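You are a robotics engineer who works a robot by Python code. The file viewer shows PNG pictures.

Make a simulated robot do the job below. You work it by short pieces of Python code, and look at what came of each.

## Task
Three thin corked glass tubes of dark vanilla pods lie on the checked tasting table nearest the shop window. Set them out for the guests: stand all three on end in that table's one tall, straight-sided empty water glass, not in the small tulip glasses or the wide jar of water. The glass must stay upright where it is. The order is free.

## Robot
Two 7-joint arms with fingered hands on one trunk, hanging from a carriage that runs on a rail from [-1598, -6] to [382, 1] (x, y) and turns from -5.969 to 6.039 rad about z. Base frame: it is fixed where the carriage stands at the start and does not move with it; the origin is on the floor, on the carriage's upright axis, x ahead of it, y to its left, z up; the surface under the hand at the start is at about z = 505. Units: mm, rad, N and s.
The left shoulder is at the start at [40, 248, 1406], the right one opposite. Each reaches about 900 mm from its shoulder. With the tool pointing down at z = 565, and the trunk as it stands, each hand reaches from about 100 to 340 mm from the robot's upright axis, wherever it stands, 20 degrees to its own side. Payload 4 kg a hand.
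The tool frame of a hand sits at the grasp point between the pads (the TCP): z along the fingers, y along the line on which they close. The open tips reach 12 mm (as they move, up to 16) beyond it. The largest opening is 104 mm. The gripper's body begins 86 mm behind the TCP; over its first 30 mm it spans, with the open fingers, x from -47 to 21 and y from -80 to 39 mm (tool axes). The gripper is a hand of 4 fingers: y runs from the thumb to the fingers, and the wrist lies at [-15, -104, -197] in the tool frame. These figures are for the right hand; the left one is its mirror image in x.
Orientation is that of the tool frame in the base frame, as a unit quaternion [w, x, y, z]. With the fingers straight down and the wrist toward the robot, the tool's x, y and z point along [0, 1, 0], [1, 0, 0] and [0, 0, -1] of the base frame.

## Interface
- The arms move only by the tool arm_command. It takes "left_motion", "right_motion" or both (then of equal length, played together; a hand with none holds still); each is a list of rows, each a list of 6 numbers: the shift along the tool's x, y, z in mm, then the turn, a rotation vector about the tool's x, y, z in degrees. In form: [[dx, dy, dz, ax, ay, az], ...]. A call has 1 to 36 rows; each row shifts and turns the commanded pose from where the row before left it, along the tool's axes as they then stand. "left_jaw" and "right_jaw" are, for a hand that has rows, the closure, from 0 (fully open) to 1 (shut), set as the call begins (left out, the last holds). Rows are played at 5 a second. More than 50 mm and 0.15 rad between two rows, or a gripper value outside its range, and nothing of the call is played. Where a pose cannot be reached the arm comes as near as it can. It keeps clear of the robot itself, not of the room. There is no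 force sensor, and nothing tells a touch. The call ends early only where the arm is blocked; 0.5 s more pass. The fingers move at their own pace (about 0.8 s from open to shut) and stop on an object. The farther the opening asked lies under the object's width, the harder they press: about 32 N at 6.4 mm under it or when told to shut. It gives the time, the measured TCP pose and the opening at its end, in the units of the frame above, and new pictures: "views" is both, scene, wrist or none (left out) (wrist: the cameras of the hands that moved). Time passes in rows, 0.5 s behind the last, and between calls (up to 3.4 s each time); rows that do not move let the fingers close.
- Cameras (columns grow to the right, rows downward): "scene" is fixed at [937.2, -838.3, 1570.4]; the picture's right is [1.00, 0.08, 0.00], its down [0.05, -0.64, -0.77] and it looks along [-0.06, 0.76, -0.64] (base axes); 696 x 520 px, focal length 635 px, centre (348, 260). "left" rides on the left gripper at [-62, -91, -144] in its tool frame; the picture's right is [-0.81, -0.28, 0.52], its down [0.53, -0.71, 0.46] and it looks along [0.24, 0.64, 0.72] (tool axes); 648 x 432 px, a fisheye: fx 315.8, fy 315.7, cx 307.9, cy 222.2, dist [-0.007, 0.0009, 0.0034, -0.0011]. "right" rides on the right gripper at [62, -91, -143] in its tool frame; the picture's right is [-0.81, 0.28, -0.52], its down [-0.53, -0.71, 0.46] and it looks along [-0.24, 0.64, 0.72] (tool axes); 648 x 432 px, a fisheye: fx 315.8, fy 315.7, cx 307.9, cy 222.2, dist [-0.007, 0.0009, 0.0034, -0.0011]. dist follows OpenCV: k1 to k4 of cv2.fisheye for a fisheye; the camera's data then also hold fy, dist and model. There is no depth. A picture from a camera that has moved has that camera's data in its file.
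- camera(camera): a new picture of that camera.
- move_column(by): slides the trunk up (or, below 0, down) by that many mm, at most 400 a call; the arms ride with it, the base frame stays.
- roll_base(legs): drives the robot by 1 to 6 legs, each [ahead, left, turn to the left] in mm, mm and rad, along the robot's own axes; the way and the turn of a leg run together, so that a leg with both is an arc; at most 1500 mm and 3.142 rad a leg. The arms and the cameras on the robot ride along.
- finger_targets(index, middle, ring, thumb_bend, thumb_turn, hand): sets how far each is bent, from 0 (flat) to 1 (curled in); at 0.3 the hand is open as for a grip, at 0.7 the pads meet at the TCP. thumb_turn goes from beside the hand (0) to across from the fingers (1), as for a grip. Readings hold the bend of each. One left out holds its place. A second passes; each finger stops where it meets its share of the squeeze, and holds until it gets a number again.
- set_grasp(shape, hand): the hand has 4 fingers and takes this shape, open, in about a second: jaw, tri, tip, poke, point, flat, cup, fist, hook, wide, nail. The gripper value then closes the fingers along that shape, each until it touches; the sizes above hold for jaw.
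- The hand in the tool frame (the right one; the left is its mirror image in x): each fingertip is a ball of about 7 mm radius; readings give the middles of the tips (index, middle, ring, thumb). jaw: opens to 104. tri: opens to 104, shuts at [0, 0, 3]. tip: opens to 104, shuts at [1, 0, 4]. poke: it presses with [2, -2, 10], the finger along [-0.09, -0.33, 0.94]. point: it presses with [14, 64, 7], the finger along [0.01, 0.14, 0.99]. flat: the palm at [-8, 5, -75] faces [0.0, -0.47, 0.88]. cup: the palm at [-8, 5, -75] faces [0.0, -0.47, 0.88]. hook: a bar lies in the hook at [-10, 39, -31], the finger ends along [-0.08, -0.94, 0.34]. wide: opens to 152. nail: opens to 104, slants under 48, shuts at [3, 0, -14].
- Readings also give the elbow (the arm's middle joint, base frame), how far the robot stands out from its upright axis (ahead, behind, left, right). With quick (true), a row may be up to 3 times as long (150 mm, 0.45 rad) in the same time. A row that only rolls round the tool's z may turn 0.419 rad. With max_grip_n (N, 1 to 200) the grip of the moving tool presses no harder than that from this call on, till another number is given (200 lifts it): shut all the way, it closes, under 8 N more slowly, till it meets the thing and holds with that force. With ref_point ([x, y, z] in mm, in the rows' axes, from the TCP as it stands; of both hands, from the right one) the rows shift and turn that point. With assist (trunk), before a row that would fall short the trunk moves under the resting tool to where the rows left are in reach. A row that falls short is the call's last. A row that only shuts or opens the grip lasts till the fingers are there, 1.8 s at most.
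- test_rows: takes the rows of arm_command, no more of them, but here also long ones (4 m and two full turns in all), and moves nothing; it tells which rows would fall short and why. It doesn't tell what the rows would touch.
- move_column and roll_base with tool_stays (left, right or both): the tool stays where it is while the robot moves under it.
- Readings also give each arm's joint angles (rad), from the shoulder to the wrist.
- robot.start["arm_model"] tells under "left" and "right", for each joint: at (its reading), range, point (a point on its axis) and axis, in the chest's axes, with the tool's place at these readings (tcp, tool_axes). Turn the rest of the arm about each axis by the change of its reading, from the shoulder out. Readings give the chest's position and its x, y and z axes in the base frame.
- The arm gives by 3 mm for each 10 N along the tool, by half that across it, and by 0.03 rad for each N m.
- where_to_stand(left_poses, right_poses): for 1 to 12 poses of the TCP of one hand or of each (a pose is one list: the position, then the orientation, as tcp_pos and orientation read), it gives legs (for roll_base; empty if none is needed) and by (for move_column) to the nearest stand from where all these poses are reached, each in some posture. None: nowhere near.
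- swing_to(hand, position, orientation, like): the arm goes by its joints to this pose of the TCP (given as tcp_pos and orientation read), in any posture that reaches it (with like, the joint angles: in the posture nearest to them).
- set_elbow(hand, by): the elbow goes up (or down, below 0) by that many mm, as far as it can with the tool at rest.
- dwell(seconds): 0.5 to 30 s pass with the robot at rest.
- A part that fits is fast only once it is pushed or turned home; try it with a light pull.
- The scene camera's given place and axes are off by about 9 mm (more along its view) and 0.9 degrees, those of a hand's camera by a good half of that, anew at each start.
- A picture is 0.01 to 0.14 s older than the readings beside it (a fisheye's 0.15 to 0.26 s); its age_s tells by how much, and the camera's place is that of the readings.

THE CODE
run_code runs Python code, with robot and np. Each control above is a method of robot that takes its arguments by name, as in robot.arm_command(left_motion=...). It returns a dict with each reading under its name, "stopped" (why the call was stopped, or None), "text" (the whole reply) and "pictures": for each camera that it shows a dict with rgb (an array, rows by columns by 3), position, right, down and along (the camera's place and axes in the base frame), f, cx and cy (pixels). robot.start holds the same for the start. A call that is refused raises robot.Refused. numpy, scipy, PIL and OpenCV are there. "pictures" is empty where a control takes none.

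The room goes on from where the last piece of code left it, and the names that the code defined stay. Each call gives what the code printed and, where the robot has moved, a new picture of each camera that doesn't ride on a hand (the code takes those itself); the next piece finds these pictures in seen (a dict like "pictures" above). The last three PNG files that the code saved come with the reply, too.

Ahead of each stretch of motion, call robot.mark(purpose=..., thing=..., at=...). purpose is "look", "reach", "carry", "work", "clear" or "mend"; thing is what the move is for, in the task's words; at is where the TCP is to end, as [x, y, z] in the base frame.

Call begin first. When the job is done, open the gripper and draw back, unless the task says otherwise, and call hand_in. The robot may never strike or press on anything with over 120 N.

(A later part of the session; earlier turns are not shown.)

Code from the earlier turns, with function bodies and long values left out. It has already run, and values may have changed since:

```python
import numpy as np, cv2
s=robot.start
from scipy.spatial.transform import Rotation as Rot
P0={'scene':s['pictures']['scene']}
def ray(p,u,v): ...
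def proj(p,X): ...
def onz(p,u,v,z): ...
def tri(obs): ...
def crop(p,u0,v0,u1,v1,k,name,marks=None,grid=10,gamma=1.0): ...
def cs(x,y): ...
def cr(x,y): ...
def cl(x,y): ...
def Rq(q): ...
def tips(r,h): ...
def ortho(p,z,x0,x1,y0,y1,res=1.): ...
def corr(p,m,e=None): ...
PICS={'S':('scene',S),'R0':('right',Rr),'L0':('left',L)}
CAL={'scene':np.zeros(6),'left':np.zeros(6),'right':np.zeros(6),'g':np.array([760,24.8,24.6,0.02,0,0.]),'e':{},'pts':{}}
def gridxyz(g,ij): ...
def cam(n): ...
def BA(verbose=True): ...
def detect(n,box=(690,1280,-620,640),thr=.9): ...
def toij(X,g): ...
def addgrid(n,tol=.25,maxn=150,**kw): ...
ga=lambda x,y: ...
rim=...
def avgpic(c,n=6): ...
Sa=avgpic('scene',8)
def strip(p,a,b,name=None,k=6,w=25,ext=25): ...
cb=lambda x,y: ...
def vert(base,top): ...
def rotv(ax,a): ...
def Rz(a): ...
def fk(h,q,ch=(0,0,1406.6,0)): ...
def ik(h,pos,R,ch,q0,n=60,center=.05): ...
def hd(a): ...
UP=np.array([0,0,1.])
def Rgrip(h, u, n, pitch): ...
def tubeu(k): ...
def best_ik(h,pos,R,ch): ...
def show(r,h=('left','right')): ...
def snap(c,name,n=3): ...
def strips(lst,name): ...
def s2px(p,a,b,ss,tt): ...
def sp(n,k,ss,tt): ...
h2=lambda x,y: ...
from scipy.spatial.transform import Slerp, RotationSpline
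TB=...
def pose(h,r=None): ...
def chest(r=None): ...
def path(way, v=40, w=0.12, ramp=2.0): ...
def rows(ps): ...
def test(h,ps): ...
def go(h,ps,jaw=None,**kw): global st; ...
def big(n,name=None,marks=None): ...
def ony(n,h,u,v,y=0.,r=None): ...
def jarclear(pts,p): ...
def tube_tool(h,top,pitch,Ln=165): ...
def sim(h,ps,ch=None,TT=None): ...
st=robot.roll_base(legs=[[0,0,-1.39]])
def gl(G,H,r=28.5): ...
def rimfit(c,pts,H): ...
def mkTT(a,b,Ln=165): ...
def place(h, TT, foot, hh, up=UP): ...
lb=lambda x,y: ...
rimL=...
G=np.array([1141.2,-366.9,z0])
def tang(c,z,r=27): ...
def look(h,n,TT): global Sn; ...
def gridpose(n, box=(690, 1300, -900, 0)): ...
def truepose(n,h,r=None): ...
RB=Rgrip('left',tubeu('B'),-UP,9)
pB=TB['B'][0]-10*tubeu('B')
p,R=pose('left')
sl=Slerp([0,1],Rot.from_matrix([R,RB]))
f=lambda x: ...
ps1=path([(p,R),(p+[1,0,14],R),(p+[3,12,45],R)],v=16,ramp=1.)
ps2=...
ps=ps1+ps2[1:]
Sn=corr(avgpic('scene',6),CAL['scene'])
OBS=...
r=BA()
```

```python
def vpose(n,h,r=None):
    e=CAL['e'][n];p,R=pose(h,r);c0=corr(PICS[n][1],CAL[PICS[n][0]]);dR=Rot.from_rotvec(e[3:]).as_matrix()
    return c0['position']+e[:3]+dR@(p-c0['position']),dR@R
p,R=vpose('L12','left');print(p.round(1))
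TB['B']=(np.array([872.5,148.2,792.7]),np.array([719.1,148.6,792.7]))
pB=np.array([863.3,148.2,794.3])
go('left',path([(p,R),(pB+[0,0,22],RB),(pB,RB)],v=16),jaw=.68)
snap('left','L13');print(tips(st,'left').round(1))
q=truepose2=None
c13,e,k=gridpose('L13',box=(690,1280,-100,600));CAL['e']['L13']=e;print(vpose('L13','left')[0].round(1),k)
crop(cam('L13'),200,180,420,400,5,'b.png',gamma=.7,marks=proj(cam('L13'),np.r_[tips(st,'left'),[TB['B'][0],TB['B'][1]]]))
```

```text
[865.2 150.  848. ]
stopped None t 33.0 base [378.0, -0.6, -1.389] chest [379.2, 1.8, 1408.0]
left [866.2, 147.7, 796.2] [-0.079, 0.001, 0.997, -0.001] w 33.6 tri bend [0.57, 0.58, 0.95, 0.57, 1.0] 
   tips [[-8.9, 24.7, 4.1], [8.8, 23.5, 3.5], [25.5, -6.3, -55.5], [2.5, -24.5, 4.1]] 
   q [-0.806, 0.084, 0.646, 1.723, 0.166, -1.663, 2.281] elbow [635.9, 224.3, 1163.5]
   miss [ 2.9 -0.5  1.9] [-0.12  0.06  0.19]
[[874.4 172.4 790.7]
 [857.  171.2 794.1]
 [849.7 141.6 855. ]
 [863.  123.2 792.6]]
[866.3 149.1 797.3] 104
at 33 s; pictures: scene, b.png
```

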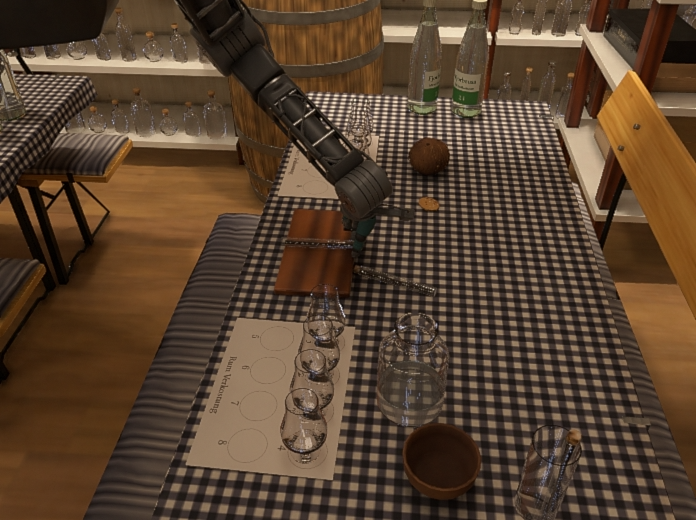

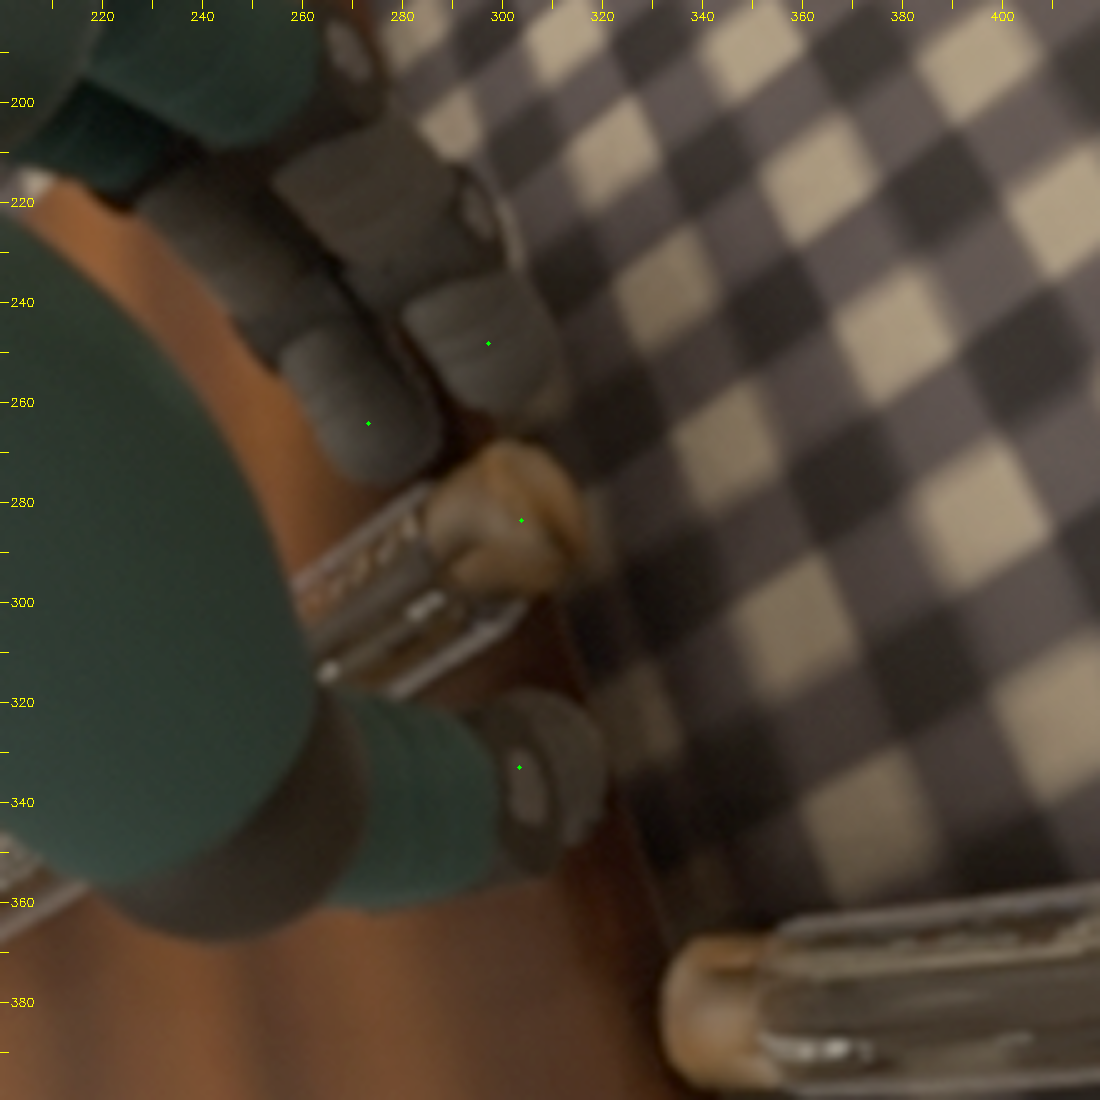

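```python
r=robot.test_rows(left_motion=[[0,0,0,0,0,0]]);print({k:v for k,v in r.items() if k!='pictures'})
print(tips(st,'left').round(1))
print(ony('L13','left',301.5,284,0),'tube A was',ony('L5','left',313.5,279,0,r=None))
for z in(792,793,794,795):print(z,onz(cam('L13'),302,284,z).round(1),onz(cam('L12'),*h2(711,604),z).round(1))
```

```text
{'stopped': None, 'text': 'every row is in reach\nleft fingertips at the last pose, as now bent (base frame): [[873.0, 171.0, 788.0], [856.0, 170.0, 791.0], [849.0, 140.0, 852.0], [863.0, 122.0, 790.0]]', 'every row is in reach': '', 'left fingertips at the last pose, as now bent (base frame)': [[873.0, 171.0, 788.0], [856.0, 170.0, 791.0], [849.0, 140.0, 852.0], [863.0, 122.0, 790.0]]}
[[874.4 172.4 790.7]
 [857.  171.2 794.1]
 [849.7 141.6 855. ]
 [863.  123.2 792.6]]
[-6.16180015  0.          0.90810149] tube A was [ 203.40513056    0.         -177.21372354]
792 [870.9 149.1 792. ] [871.3 149.  792. ]
793 [871.6 148.4 793. ] [871.7 148.5 793. ]
794 [872.2 147.7 794. ] [872.2 148.1 794. ]
795 [872.9 147.  795. ] [872.6 147.6 795. ]
at 33 s; pictures: scene
```

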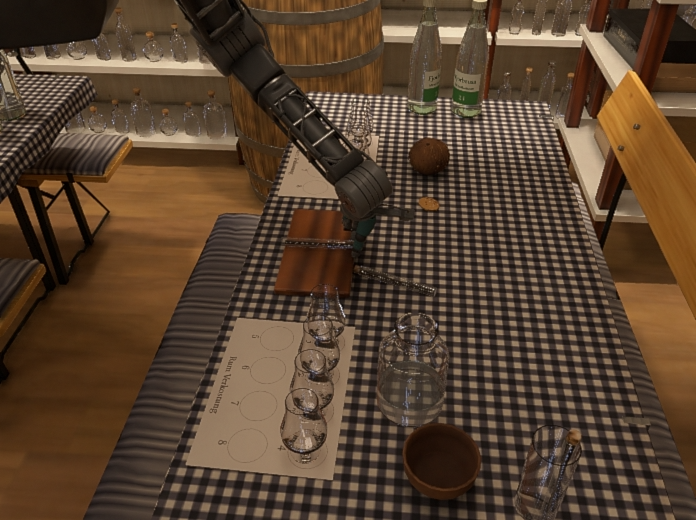

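```python
p,R=pose('left')
go('left',[(p,R),(p+[-1.0,.3,2.],R),(p+[-2.8,.6,2.],R)])
p,R=pose('left')
go('left',[(p,R)]*5,jaw=1.0,max_grip_n=14)
snap('left','L14');crop(cam('L14'),200,180,420,400,5,'b.png',gamma=.7)
```

```text
stopped None t 33.7 base [378.1, -0.6, -1.389] chest [379.3, 1.6, 1407.8]
left [863.9, 147.0, 795.8] [-0.079, 0.002, 0.997, 0.0] w 31.5 tri bend [0.57, 0.57, 0.95, 0.58, 1.0] 
   tips [[-8.9, 24.7, 4.1], [9.0, 24.7, 4.3], [25.5, -6.3, -55.5], [-1.2, -23.6, 2.8]] 
   q [-0.81, 0.077, 0.642, 1.735, 0.161, -1.669, 2.285] elbow [635.1, 224.5, 1168.6]
   miss [ 0.5 -1.3 -2.4] [ 0.11 -0.   -0.12]
stopped None t 35.0 base [378.0, -0.6, -1.389] chest [379.5, 1.7, 1407.8]
left [866.0, 147.1, 796.4] [-0.077, 0.001, 0.997, 0.002] w 10.0 tri bend [0.67, 0.67, 0.95, 0.62, 1.0] 
   tips [[-8.9, 9.1, 5.3], [9.2, 9.9, 4.2], [25.5, -6.3, -55.5], [-0.4, -19.7, 3.7]] 
   q [-0.81, 0.077, 0.644, 1.733, 0.161, -1.669, 2.286] elbow [635.1, 224.5, 1168.6]
   miss [2.1 0.1 0.6] [ 0.24 -0.23  0.1 ]
at 35 s; pictures: scene, b.png
```

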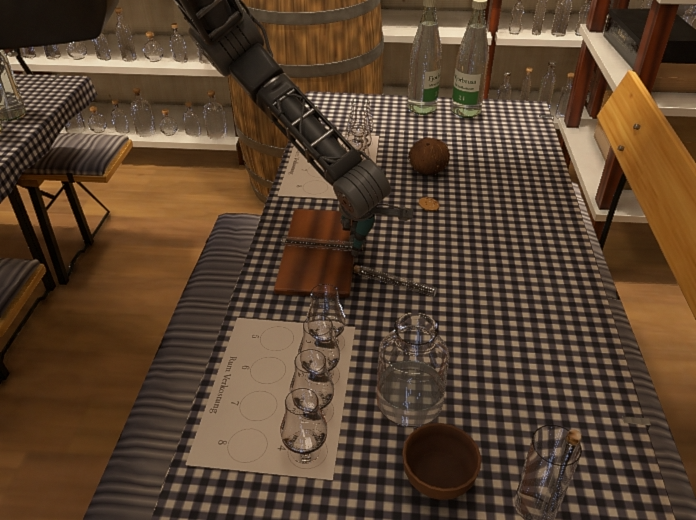

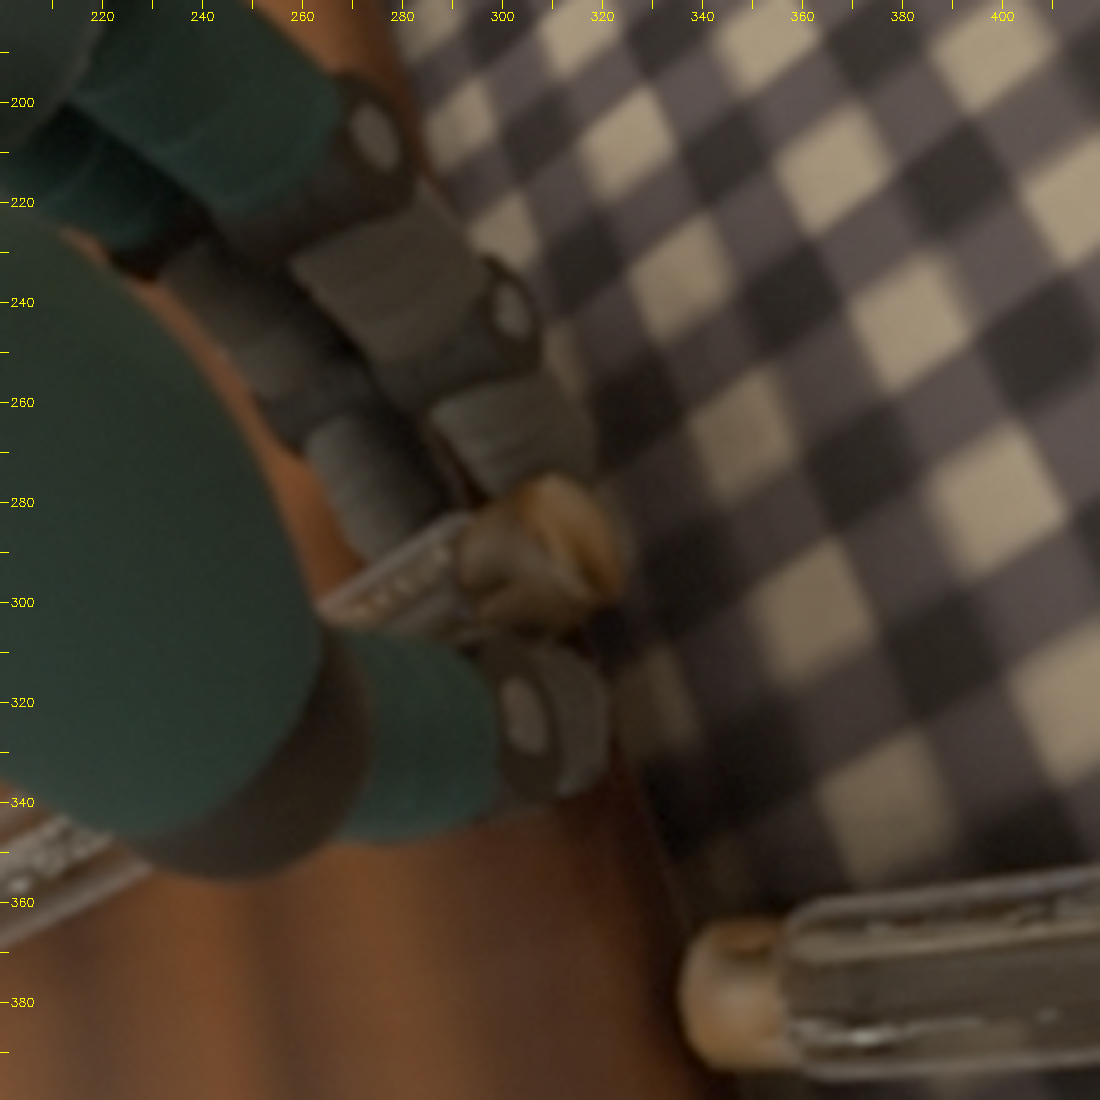

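```python
robot.mark(purpose='carry',thing='vanilla tube from the board to the tall water glass',at=[1142,-350,928])
p,R=pose('left')
go('left',path([(p,R),(p+[0,0,36],R)],v=9,ramp=1.5))
snap('left','L15');crop(cam('L15'),140,180,400,420,4,'b.png',gamma=.6,marks=proj(cam('L15'),tips(st,'left')))
```

```text
stopped None t 36.6 base [378.0, -0.6, -1.389] chest [378.9, 1.7, 1407.8]
left [862.5, 149.4, 830.5] [-0.079, 0.0, 0.997, 0.003] w 9.1 tri bend [0.68, 0.67, 1.0, 0.63, 1.0] 
   tips [[-8.1, 9.3, 4.6], [9.5, 10.1, 4.8], [24.6, -5.1, -64.7], [-0.2, -18.0, 2.8]] 
   q [-0.857, 0.056, 0.677, 1.857, 0.175, -1.747, 2.269] elbow [625.7, 239.1, 1178.9]
   miss [-3.5  2.3 -1.9] [0.12 0.23 0.11]
at 37 s; pictures: scene, b.png
```

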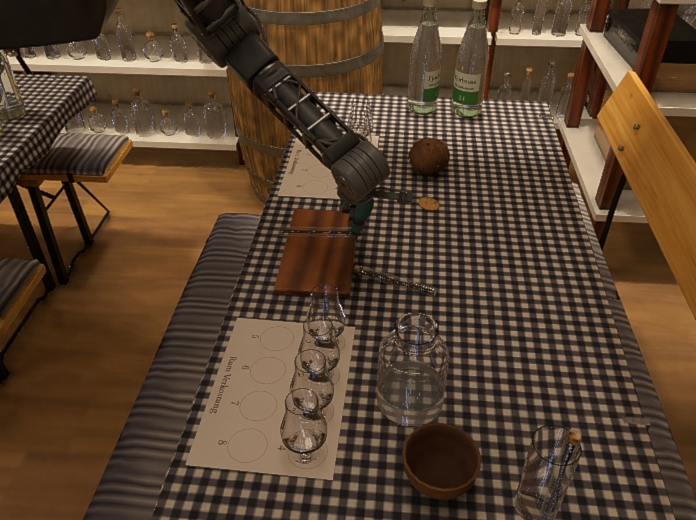

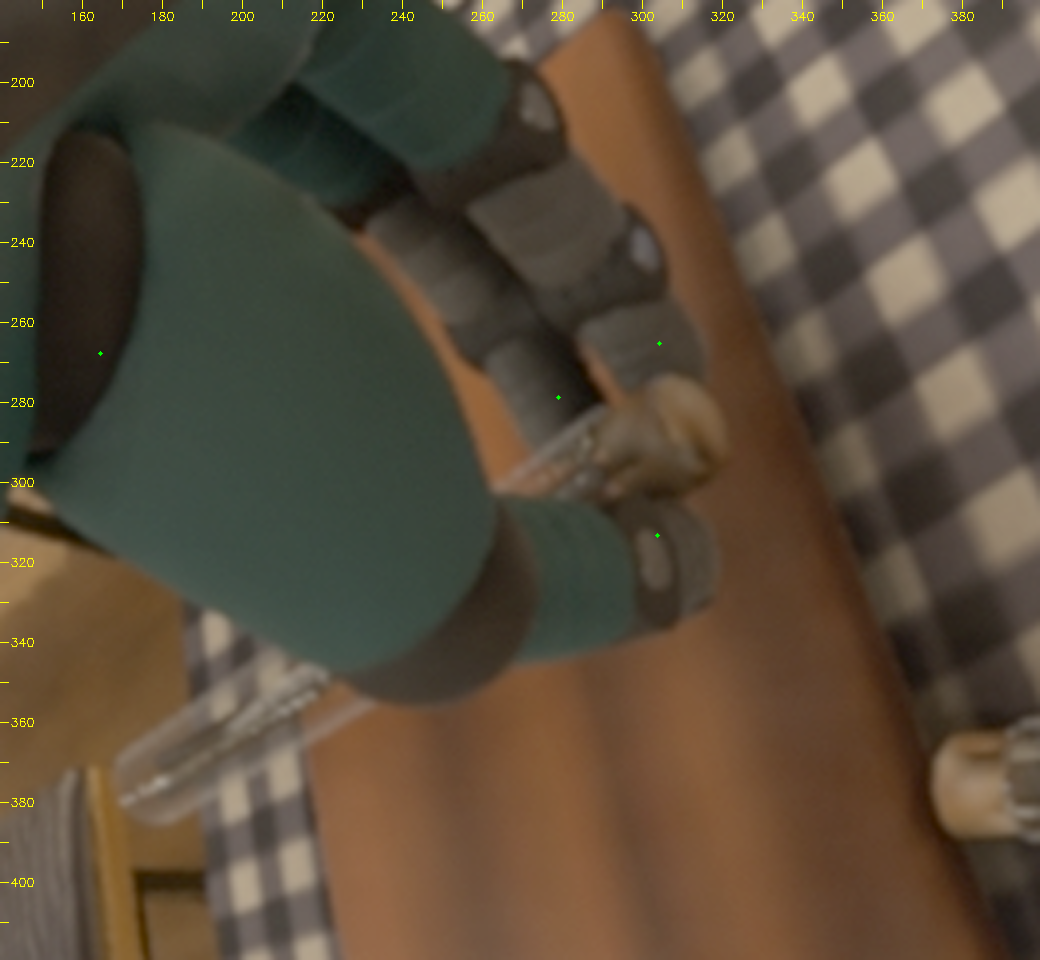

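```python
def fitTT(n,h,top,end,ytop,Ln=162):
    a=ony(n,h,*top,ytop);ys=np.arange(-20,20,.1);E=np.array([ony(n,h,*end,y) for y in ys]);i=np.abs(np.linalg.norm(E-a,axis=1)-Ln).argmin();return np.array([a,E[i]])
TT=fitTT('L15','left',(311.5,286),(177,376),-4);print(TT.round(1))
slot2=G+14*hd(88)
tg=place('left',TT,slot2+[0,0,178],-98)
p,R=pose('left');sl=Slerp([0,1],Rot.from_matrix([R,tg[1]]));f=lambda x:sl(x).as_matrix()
ps=path([(p,R),(p+[10,-8,60],f(.04)),(np.array([950,60,1030.]),f(.35)),(np.array([1070,-170,1115.]),f(.8)),tg],v=38,w=.12)
sim('left',ps,TT=TT);test('left',ps)
```

```text
[[ -7.8  -4.    5.8]
 [150.5  -1.9  39.2]]
[862. 149. 830.] end [708. 148. 815.] wrist [ 879.   44. 1027.] elb [ 623.  236. 1176.] err 0.0 mg 0.26 [-0.85  0.04  0.69  1.85  0.16 -1.75  2.25]
[864. 149. 840.] end [709. 148. 824.] wrist [ 878.   44. 1037.] elb [ 618.  237. 1178.] err 0.0 mg 0.25 [-0.85  0.03  0.71  1.89  0.15 -1.76  2.23]
[868. 146. 867.] end [713. 148. 848.] wrist [ 876.   45. 1066.] elb [ 609.  244. 1185.] err 0.0 mg 0.22 [-0.89  0.    0.75  1.98  0.16 -1.78  2.2 ]
[875. 139. 900.] end [722. 148. 875.] wrist [ 871.   48. 1104.] elb [ 599.  252. 1196.] err 0.0 mg 0.22 [-0.93 -0.03  0.79  2.1   0.18 -1.78  2.15]
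[886. 130. 930.] end [735. 147. 895.] wrist [ 864.   53. 1139.] elb [ 585.  259. 1206.] err 0.0 mg 0.18 [-0.97 -0.07  0.85  2.21  0.2  -1.73  2.08]
[899. 117. 957.] end [752. 142. 912.] wrist [ 859.   58. 1169.] elb [ 575.  262. 1212.] err 0.0 mg 0.17 [-0.99 -0.1   0.91  2.29  0.23 -1.68  2.01]
[914. 102. 982.] end [772. 134. 927.] wrist [ 858.   61. 1195.] elb [ 568.  261. 1214.] err 0.0 mg 0.16 [-0.99 -0.13  0.97  2.36  0.28 -1.62  1.94]
[ 929.   85. 1005.] end [794. 123. 939.] wrist [ 859.   63. 1216.] elb [ 565.  258. 1211.] err 0.0 mg 0.11 [-0.97 -0.14  1.03  2.4   0.33 -1.56  1.87]
[ 944.   68. 1024.] end [816. 110. 947.] wrist [ 860.   66. 1231.] elb [ 563.  254. 1206.] err 0.0 mg 0.09 [-0.95 -0.15  1.08  2.42  0.38 -1.5   1.8 ]
[ 958.   49. 1039.] end [838.  94. 951.] wrist [ 863.   67. 1240.] elb [ 563.  248. 1200.] err 0.0 mg 0.08 [-0.92 -0.16  1.12  2.43  0.43 -1.43  1.74]
[ 972.   26. 1053.] end [861.  74. 956.] wrist [ 868.   66. 1247.] elb [ 567.  242. 1191.] err 0.0 mg 0.08 [-0.88 -0.15  1.16  2.44  0.48 -1.36  1.67]
[ 987.    1. 1068.] end [885.  50. 961.] wrist [ 874.   62. 1251.] elb [ 575.  235. 1182.] err 0.0 mg 0.09 [-0.84 -0.13  1.18  2.43  0.52 -1.3   1.61]
[1001.  -26. 1081.] end [909.  22. 965.] wrist [ 883.   55. 1253.] elb [ 586.  226. 1171.] err 0.0 mg 0.10 [-0.79 -0.1   1.18  2.41  0.57 -1.24  1.56]
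[1016.  -55. 1093.] end [934.  -9. 968.] wrist [ 895.   46. 1251.] elb [ 599.  216. 1160.] err 0.0 mg 0.13 [-0.74 -0.07  1.18  2.38  0.61 -1.17  1.5 ]
[1030.  -85. 1102.] end [959. -43. 970.] wrist [ 908.   35. 1246.] elb [ 614.  205. 1150.] err 0.0 mg 0.18 [-0.69 -0.03  1.17  2.34  0.65 -1.1   1.44]
[1045. -116. 1110.] end [985. -79. 971.] wrist [ 924.   22. 1237.] elb [ 631.  194. 1141.] err 0.0 mg 0.24 [-0.64  0.02  1.14  2.28  0.69 -1.02  1.37]
[1059. -147. 1114.] end [1010. -116.  970.] wrist [ 942.    8. 1225.] elb [ 649.  181. 1133.] err 0.0 mg 0.31 [-0.59  0.07  1.11  2.2   0.75 -0.92  1.29]
[1074. -179. 1115.] end [1035. -154.  967.] wrist [ 962.   -9. 1209.] elb [ 668.  169. 1128.] err 0.0 mg 0.40 [-0.54  0.12  1.07  2.11  0.82 -0.82  1.2 ]
[1089. -212. 1115.] end [1058. -193.  964.] wrist [ 983.  -32. 1195.] elb [ 691.  153. 1123.] err 0.0 mg 0.50 [-0.49  0.19  1.02  2.01  0.87 -0.75  1.12]
[1104. -245. 1114.] end [1080. -232.  961.] wrist [1004.  -57. 1180.] elb [ 715.  136. 1121.] err 0.0 mg 0.61 [-0.43  0.25  0.96  1.91  0.94 -0.66  1.03]
[1119. -279. 1111.] end [1101. -272.  957.] wrist [1026.  -83. 1165.] elb [ 740.  120. 1122.] err 0.0 mg 0.73 [-0.37  0.33  0.9   1.78  1.06 -0.58  0.9 ]
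[1133. -313. 1108.] end [1122. -313.  952.] wrist [1048. -110. 1148.] elb [ 766.  101. 1127.] err 0.0 mg 0.81 [-0.31  0.41  0.83  1.64  1.23 -0.49  0.73]
[1143. -338. 1103.] end [1137. -343.  948.] wrist [1065. -131. 1134.] elb [ 783.   82. 1130.] err 0.0 mg 0.86 [-0.24  0.46  0.77  1.53  1.4  -0.45  0.54]
[1147. -346. 1102.] end [1142. -353.  946.] wrist [1070. -138. 1129.] elb [ 786.   71. 1129.] err 0.0 mg 0.87 [-0.21  0.47  0.76  1.48  1.46 -0.45  0.46]
23 rows: every row is in reach
left fingertips at the last pose, as now bent (base frame): [[1152.0, -355.0, 1111.0], [1153.0, -353.0, 1094.0], [1148.0, -280.0, 1093.0], [1126.0, -349.0, 1103.0]]
at 37 s; pictures: scene
```

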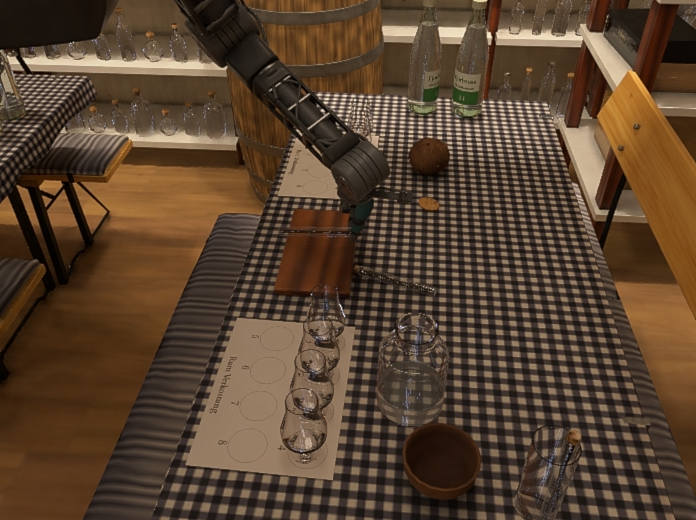

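```python
def snap(c,name,n=3):
    global st
    rs=[robot.camera(camera=c) for _ in range(n)]
    p=dict(rs[-1]['pictures'][c]);p['rgb']=np.mean([q['pictures'][c]['rgb'] for q in rs],0).round().astype(np.uint8)
    PICS[name]=(c,p)
    if c+'_tcp_pos' in rs[-1]: st=rs[-1]
    return p
rr=robot.camera(camera='left');print(list(rr.keys()))
snap('left','L15',6);show(st,('left',))
def toolcam(h):
    p0=P0[h];p,R=pose(h,s);c=corr(p0,CAL[h]);q=dict(c)
    q.update(position=R.T@(c['position']-p),right=R.T@c['right'],down=R.T@c['down'],along=R.T@c['along']);return q
TC=toolcam('left');p,R=pose('left');print(TC['position'].round(1),(R.T@(cam('L15')['position']-p)).round(1))
def onyT(h,u,v,y):
    o,d=ray(toolcam(h),u,v);return o+d*(y-o[1])/d[1]
print('A',onyT('left',320.5,274.5,0),'B',onyT('left',313,284,-4))
TC['rgb']=PICS['L15'][1]['rgb']
crop(TC,260,240,340,330,12,'a.png',gamma=.5,marks=proj(TC,np.array(st['left_fingertips'])))
```

```text
['stopped', 'text', 'taken', 'pictures']
stopped None t 36.6 base [378.0, -0.6, -1.389] chest [378.9, 1.7, 1407.8]
left [862.5, 149.4, 830.5] [-0.079, 0.0, 0.997, 0.003] w 9.1 tri bend [0.68, 0.67, 1.0, 0.63, 1.0] 
   tips [[-8.1, 9.3, 4.6], [9.5, 10.1, 4.8], [24.6, -5.1, -64.7], [-0.2, -18.0, 2.8]] 
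   q [-0.857, 0.056, 0.677, 1.857, 0.175, -1.747, 2.269] elbow [625.7, 239.1, 1178.9]
[ -65.4  -84.2 -132.9] [ -64.   -86.1 -131.8]
A [-16.40071659   0.           2.69991346] B [-11.4470434  -4.          0.723405 ]
at 37 s; pictures: a.png
```

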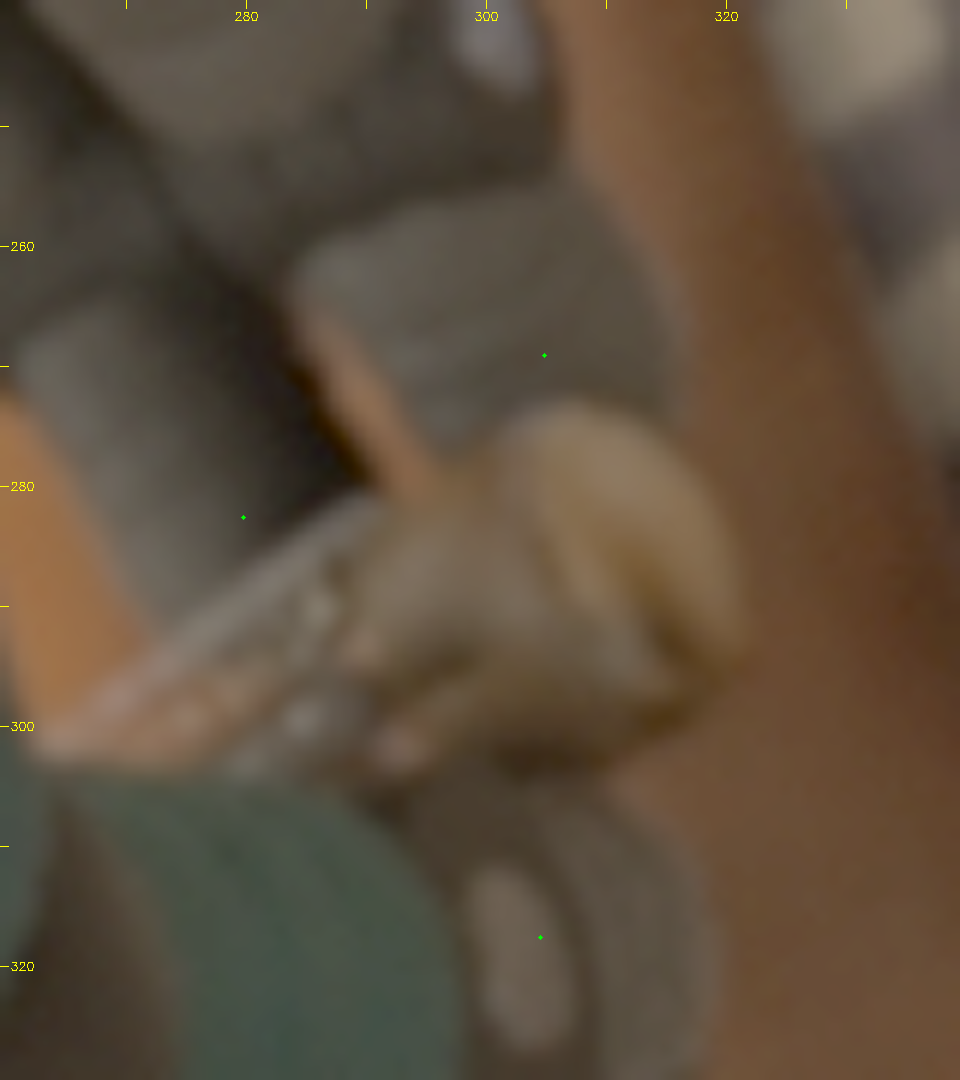

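```python
def fitTT(h,top,end,ytop,Ln=162):
    a=onyT(h,*top,ytop);ys=np.arange(-20,20,.1);E=np.array([onyT(h,*end,y) for y in ys]);i=np.abs(np.linalg.norm(E-a,axis=1)-Ln).argmin();return np.array([a,E[i]])
TT=fitTT('left',(312,285),(177,376),-4);print(TT.round(1))
tg=place('left',TT,slot2+[0,0,184],-98)
p,R=pose('left');sl=Slerp([0,1],Rot.from_matrix([R,tg[1]]));f=lambda x:sl(x).as_matrix()
ps=path([(p,R),(p+[15,-8,55],f(.05)),(np.array([990,40,1020.]),f(.42)),(np.array([1095,-180,1112.]),f(.85)),tg],v=36,w=.11)
print([tuple((a+b@TT[1]).round().tolist()) for a,b in ps])
test('left',ps)
go('left',ps)
snap('left','L16',5);p,R=pose('left');W=p+TT@R.T;print(W.round(1))
Sn=corr(avgpic('scene',6),CAL['scene'])
crop(Sn,510,280,650,480,5,'a.png',gamma=.6,marks=proj(Sn,W))
crop(cam('L16'),100,240,350,432,5,'b.png',gamma=.7,marks=proj(cam('L16'),W))
```

```text
[[-10.6  -4.    1.1]
 [147.7  -1.3  35.8]]
[(711.0, 148.0, 818.0), (713.0, 149.0, 826.0), (719.0, 150.0, 847.0), (731.0, 150.0, 870.0), (747.0, 149.0, 884.0), (765.0, 146.0, 896.0), (785.0, 139.0, 905.0), (807.0, 130.0, 913.0), (830.0, 119.0, 919.0), (852.0, 106.0, 925.0), (874.0, 91.0, 929.0), (896.0, 74.0, 934.0), (918.0, 53.0, 940.0), (940.0, 29.0, 946.0), (961.0, 2.0, 952.0), (983.0, -27.0, 958.0), (1005.0, -59.0, 963.0), (1026.0, -92.0, 966.0), (1047.0, -127.0, 966.0), (1067.0, -163.0, 965.0), (1084.0, -200.0, 963.0), (1100.0, -238.0, 961.0), (1115.0, -276.0, 959.0), (1129.0, -315.0, 956.0), (1138.0, -343.0, 953.0), (1142.0, -353.0, 952.0)]
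25 rows: every row is in reach
left fingertips at the last pose, as now bent (base frame): [[1152.0, -359.0, 1113.0], [1153.0, -357.0, 1096.0], [1148.0, -283.0, 1096.0], [1126.0, -353.0, 1106.0]]
stopped None t 42.1 base [378.0, -0.6, -1.389] chest [378.2, 1.1, 1406.5]
left [1143.1, -351.2, 1107.3] [0.407, 0.585, 0.514, -0.477] w 8.8 tri bend [0.68, 0.68, 1.0, 0.63, 1.0] 
   tips [[-9.1, 8.9, 4.0], [9.0, 9.9, 4.4], [25.3, -3.9, -66.2], [-0.2, -18.0, 2.8]] 
   q [-0.681, 1.011, 0.424, 1.506, 1.403, 0.161, 1.201] elbow [893.1, 134.9, 1261.3]
   miss [-2.8 -1.1  3.1] [-0.08 -0.13 -0.26]
[[1138.8 -354.  1117.5]
 [1139.2 -354.2  955.4]]
at 42 s; pictures: scene, a.png, b.png
```

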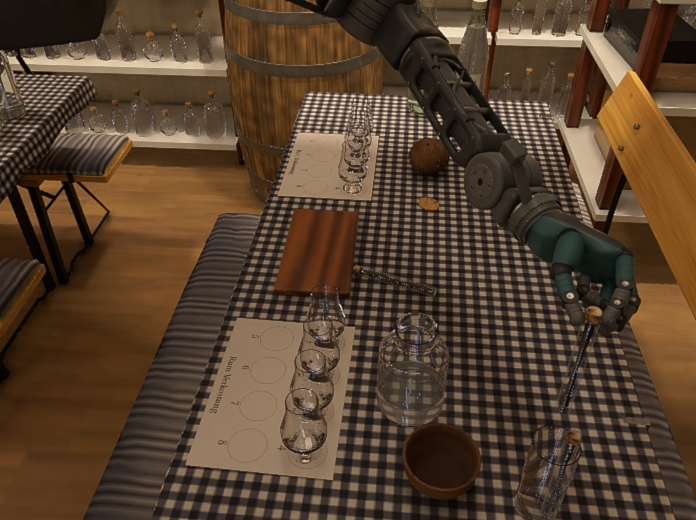

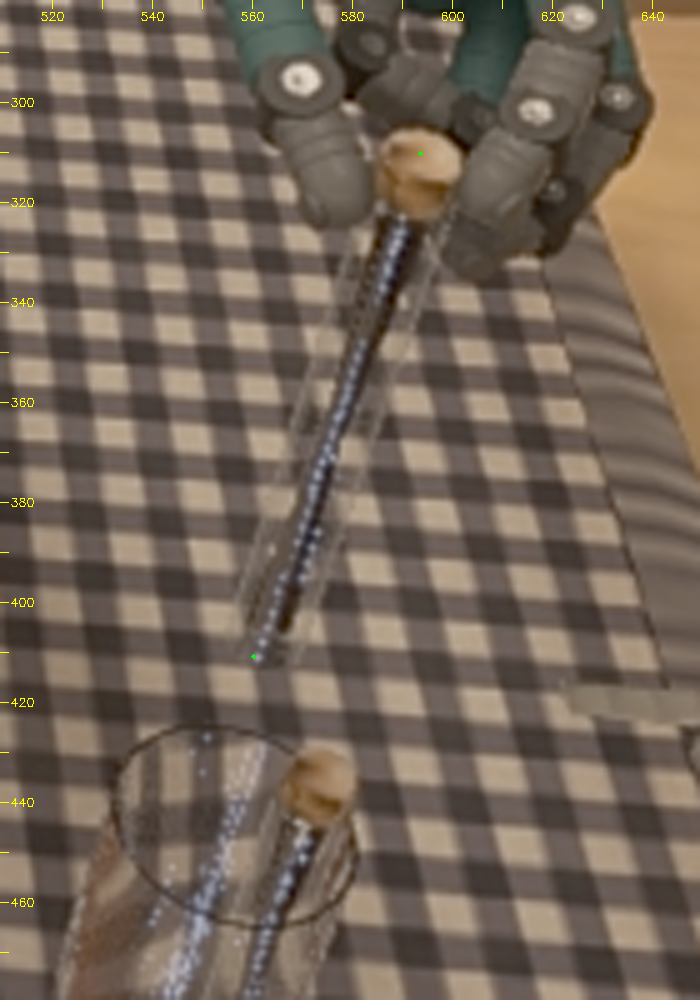

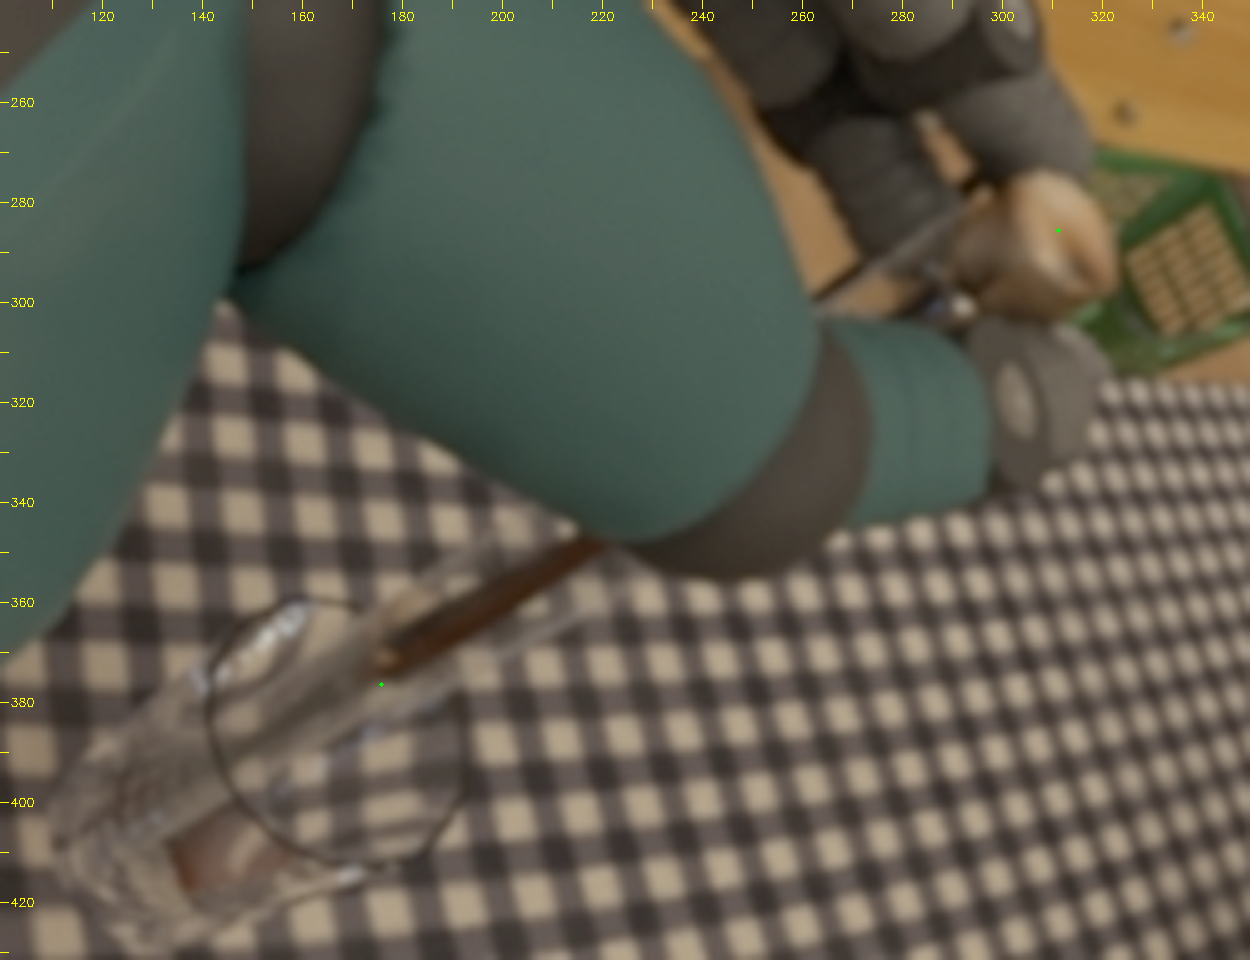

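```python
addgrid('L16',thr=.86,box=(690,1300,-900,0),maxn=80)
OBS+=[('S','top16',594,310.5,.6),('L16','top16',312.5,285,1.),('S','e16',562,409.5,1.),('L16','e16',176,375.5,1.),('S','t1',574.2,434,.5),('L11','t1',306.5,279,1.)]
r=BA();z0=CAL['g'][0]
for k in('top16','e16','t1'):print(k,CAL['pts'][k].round(1))
p,R=vpose('L16','left');print(p.round(1),(p+TT@R.T).round(1),(R.T@(CAL['pts']['top16']-p)).round(1),(R.T@(CAL['pts']['e16']-p)).round(1))
Sc=corr(Sa,CAL['scene'])
lb2=lambda x,y:(100+x/5-.5,240+y/5-.5)
rim16=[lb2(*q) for q in[(210,720),(222,660),(260,618),(300,599),(350,605),(460,740),(462,790),(440,838),(400,865),(340,862),(280,835),(232,785)]]
for H in(135,140,145):print(H,rimfit(Sc,rim,H),rimfit(cam('L8'),rimL,H),rimfit(cam('L16'),rim16,H))
def cmdoff(h):
    r=robot.test_rows(**{h+'_motion':[[0]*6]});k=[k for k in r if 'fingertips at' in k][0]
    return (np.array(r[k])-tips(st,h)).mean(0)
print('cmd-meas',cmdoff('left').round(1))
```

```text
L16 101 80 offset [-1.6 -1.9]
scene [-3.9172  2.7042  9.9657  0.0088 -0.0037  0.0016]
left [ 5.2363 -1.4943 11.4949 -0.001   0.003  -0.0139]
right [ 0.8479  9.2023 -4.9217 -0.0032  0.0051  0.0075]
g [768.0926  24.4893  24.4198  -0.0252   6.4837   8.0328]
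{'prior': 0.86, 'e': 0.82, 'obs': 0.67, 'kn': 0.65, 'flat': 0.27, 'gS': 0.54, 'gR0': 0.32, 'gL0': 0.12, 'gL1': 0.26, 'gR1': 0.49, 'gL2': 0.25, 'gL7': 0.27, 'gR7': 0.15, 'gL8': 0.34, 'gL12': 0.4, 'gL9': 0.19, 'gL10': 0.21, 'gL11': 0.18, 'gL16': 0.38}
sd [1.147 0.98  1.222 0.001 0.001 0.001 0.459 0.564 0.543 0.001 0.001 0.001 0.832 0.766 0.756 0.002 0.002 0.002 0.569 0.027 0.023 0.001 0.511 0.41 ]
top16 [1139.3 -353.9 1117. ]
e16 [1140.2 -353.1  956.5]
t1 [1154.3 -373.8  939.5]
[1143.5 -350.8 1106.3] [[1139.2 -353.6 1116.5]
 [1139.3 -353.8  954.4]] [-11.2  -3.9   1.2] [145.8  -0.6  34.6]
135 (array([1143.6, -363.5]), np.float64(28.3)) (array([1141.7, -369. ]), np.float64(28.8)) (array([1142.6, -369.1]), np.float64(28.2))
140 (array([1142., -367.]), np.float64(28.1)) (array([1140.8, -366.6]), np.float64(28.3)) (array([1141.5, -366.7]), np.float64(27.7))
145 (array([1140.4, -370.6]), np.float64(27.9)) (array([1140. , -364.2]), np.float64(27.7)) (array([1140.4, -364.2]), np.float64(27.3))
cmd-meas [ 0.6 -1.3 -0.9]
at 42 s; pictures: scene
```

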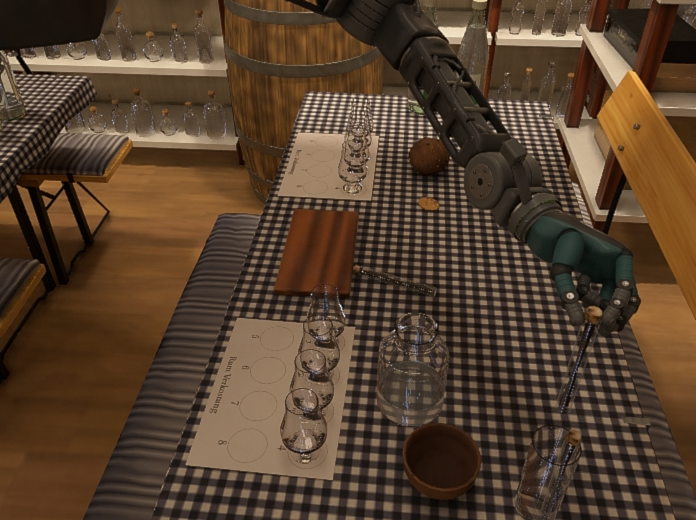

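```python
G=np.array([1141.4,-366.8,z0]);TT=mkTT(np.array([-11,-3.9,1.1]),np.array([146.5,-1,35.2]),162)
def start(n,h):
    p,R=vpose(n,h);return p,R
p,R=vpose('L16','left');p=p+[.3,-.8,-.3]
w1=place('left',TT,G+[-1,11.8,140],-97);w2=place('left',TT,G+[4,12.5,42],-96)
ps=path([(p,R),w1,w2],v=17);test('left',ps)
robot.mark(purpose='carry',thing='vanilla tube from the board into the tall water glass',at=(w2[0]-[0,0,32]).round().tolist())
go('left',ps)
look('left','L17',TT)
def vis(n,h,**kw):
    c,e,k=gridpose(n,**kw);CAL['e'][n]=e;p,R=vpose(n,h);print('vision tcp',p.round(1),'tube-G',(p+TT@R.T-G).round(1).tolist(),k);return p,R
vis('L17','left');print('cmd-meas',cmdoff('left').round(1))
```

```text
11 rows: every row is in reach
left fingertips at the last pose, as now bent (base frame): [[1158.0, -359.0, 970.0], [1160.0, -355.0, 952.0], [1153.0, -282.0, 952.0], [1132.0, -353.0, 962.0]]
stopped None t 44.7 base [378.0, -0.6, -1.389] chest [378.3, 1.0, 1406.5]
left [1151.9, -352.7, 961.7] [0.415, 0.577, 0.525, -0.468] w 9.8 tri bend [0.68, 0.68, 1.0, 0.63, 1.0] 
   tips [[-7.4, 8.8, 4.2], [9.5, 8.8, 4.1], [25.3, -3.9, -66.2], [-0.2, -18.0, 2.8]] 
   q [-0.19, 0.967, -0.23, 1.005, 1.091, 0.478, 1.552] elbow [888.2, 60.7, 1212.6]
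   miss [ 2.5 -1.4  0.2] [ 0.3  -0.35 -0.21]
tube [[1147.8 -355.8  972.2]
 [1148.8 -354.9  810.3]]
vision tcp [1151.3 -353.   962.6] tube-G [[5.8, 10.7, 205.1], [6.4, 11.9, 43.1]] 109
cmd-meas [-1.8  0.7  0.7]
at 45 s; pictures: scene, a.png, b.png
```

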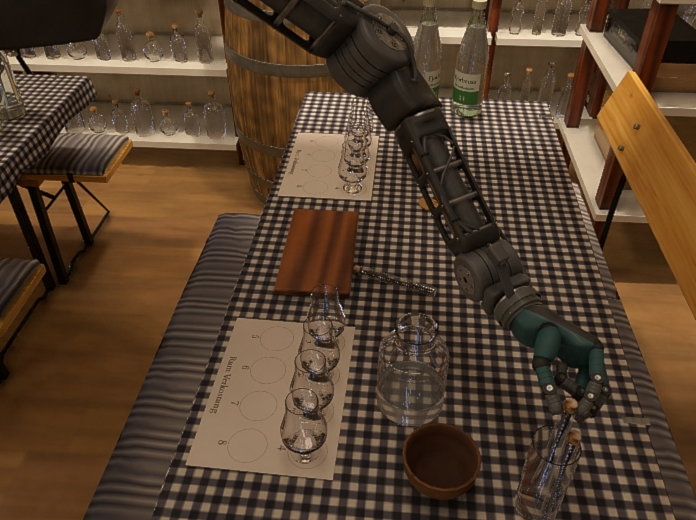

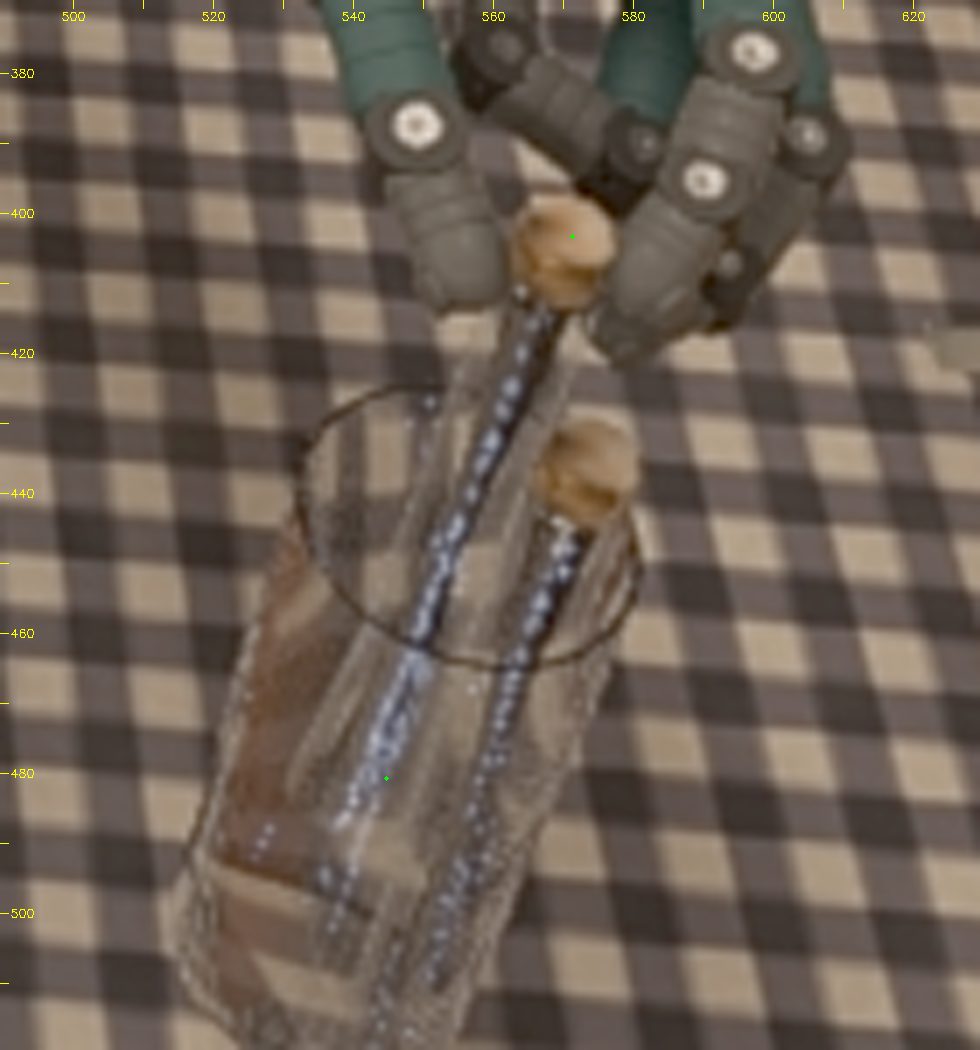

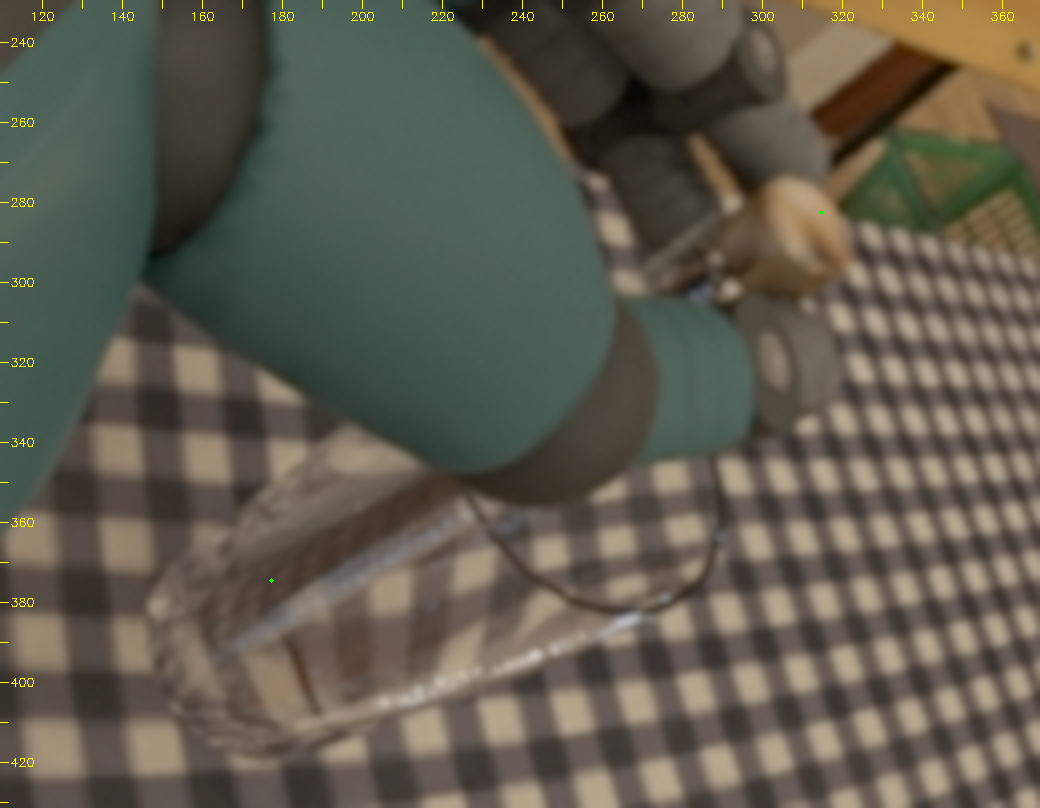

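```python
p,R=vpose('L17','left');print(fk('left',st['left_joint angles'],chest())[2][5].round())
go('left',path([(p,R),(p+[-.4,2.6,-8],R),(p+[-.6,3.2,-32.5],R)],v=7,ramp=2))
look('left','L18',TT);vis('L18','left');print('cmd-meas',cmdoff('left').round(1))
```

```text
[1067. -147.  992.]
stopped None t 46.6 base [378.0, -0.6, -1.389] chest [378.3, 1.0, 1406.5]
left [1149.2, -349.4, 929.2] [0.415, 0.577, 0.524, -0.469] w 9.8 tri bend [0.68, 0.68, 1.0, 0.63, 1.0] 
   tips [[-7.4, 8.8, 4.2], [9.5, 8.8, 4.1], [25.3, -3.9, -66.2], [-0.2, -18.0, 2.8]] 
   q [-0.061, 0.909, -0.36, 0.831, 0.986, 0.557, 1.66] elbow [879.9, 34.8, 1198.9]
   miss [-1.5  0.4 -0.9] [-0.24 -0.11 -0.12]
tube [[1145.1 -352.4  939.8]
 [1146.  -351.9  777.8]]
vision tcp [1149.6 -349.9  930.8] tube-G [[4.1, 13.9, 173.2], [5.0, 14.6, 11.2]] 121
cmd-meas [0.1 0.4 0.5]
at 47 s; pictures: scene, a.png, b.png
```

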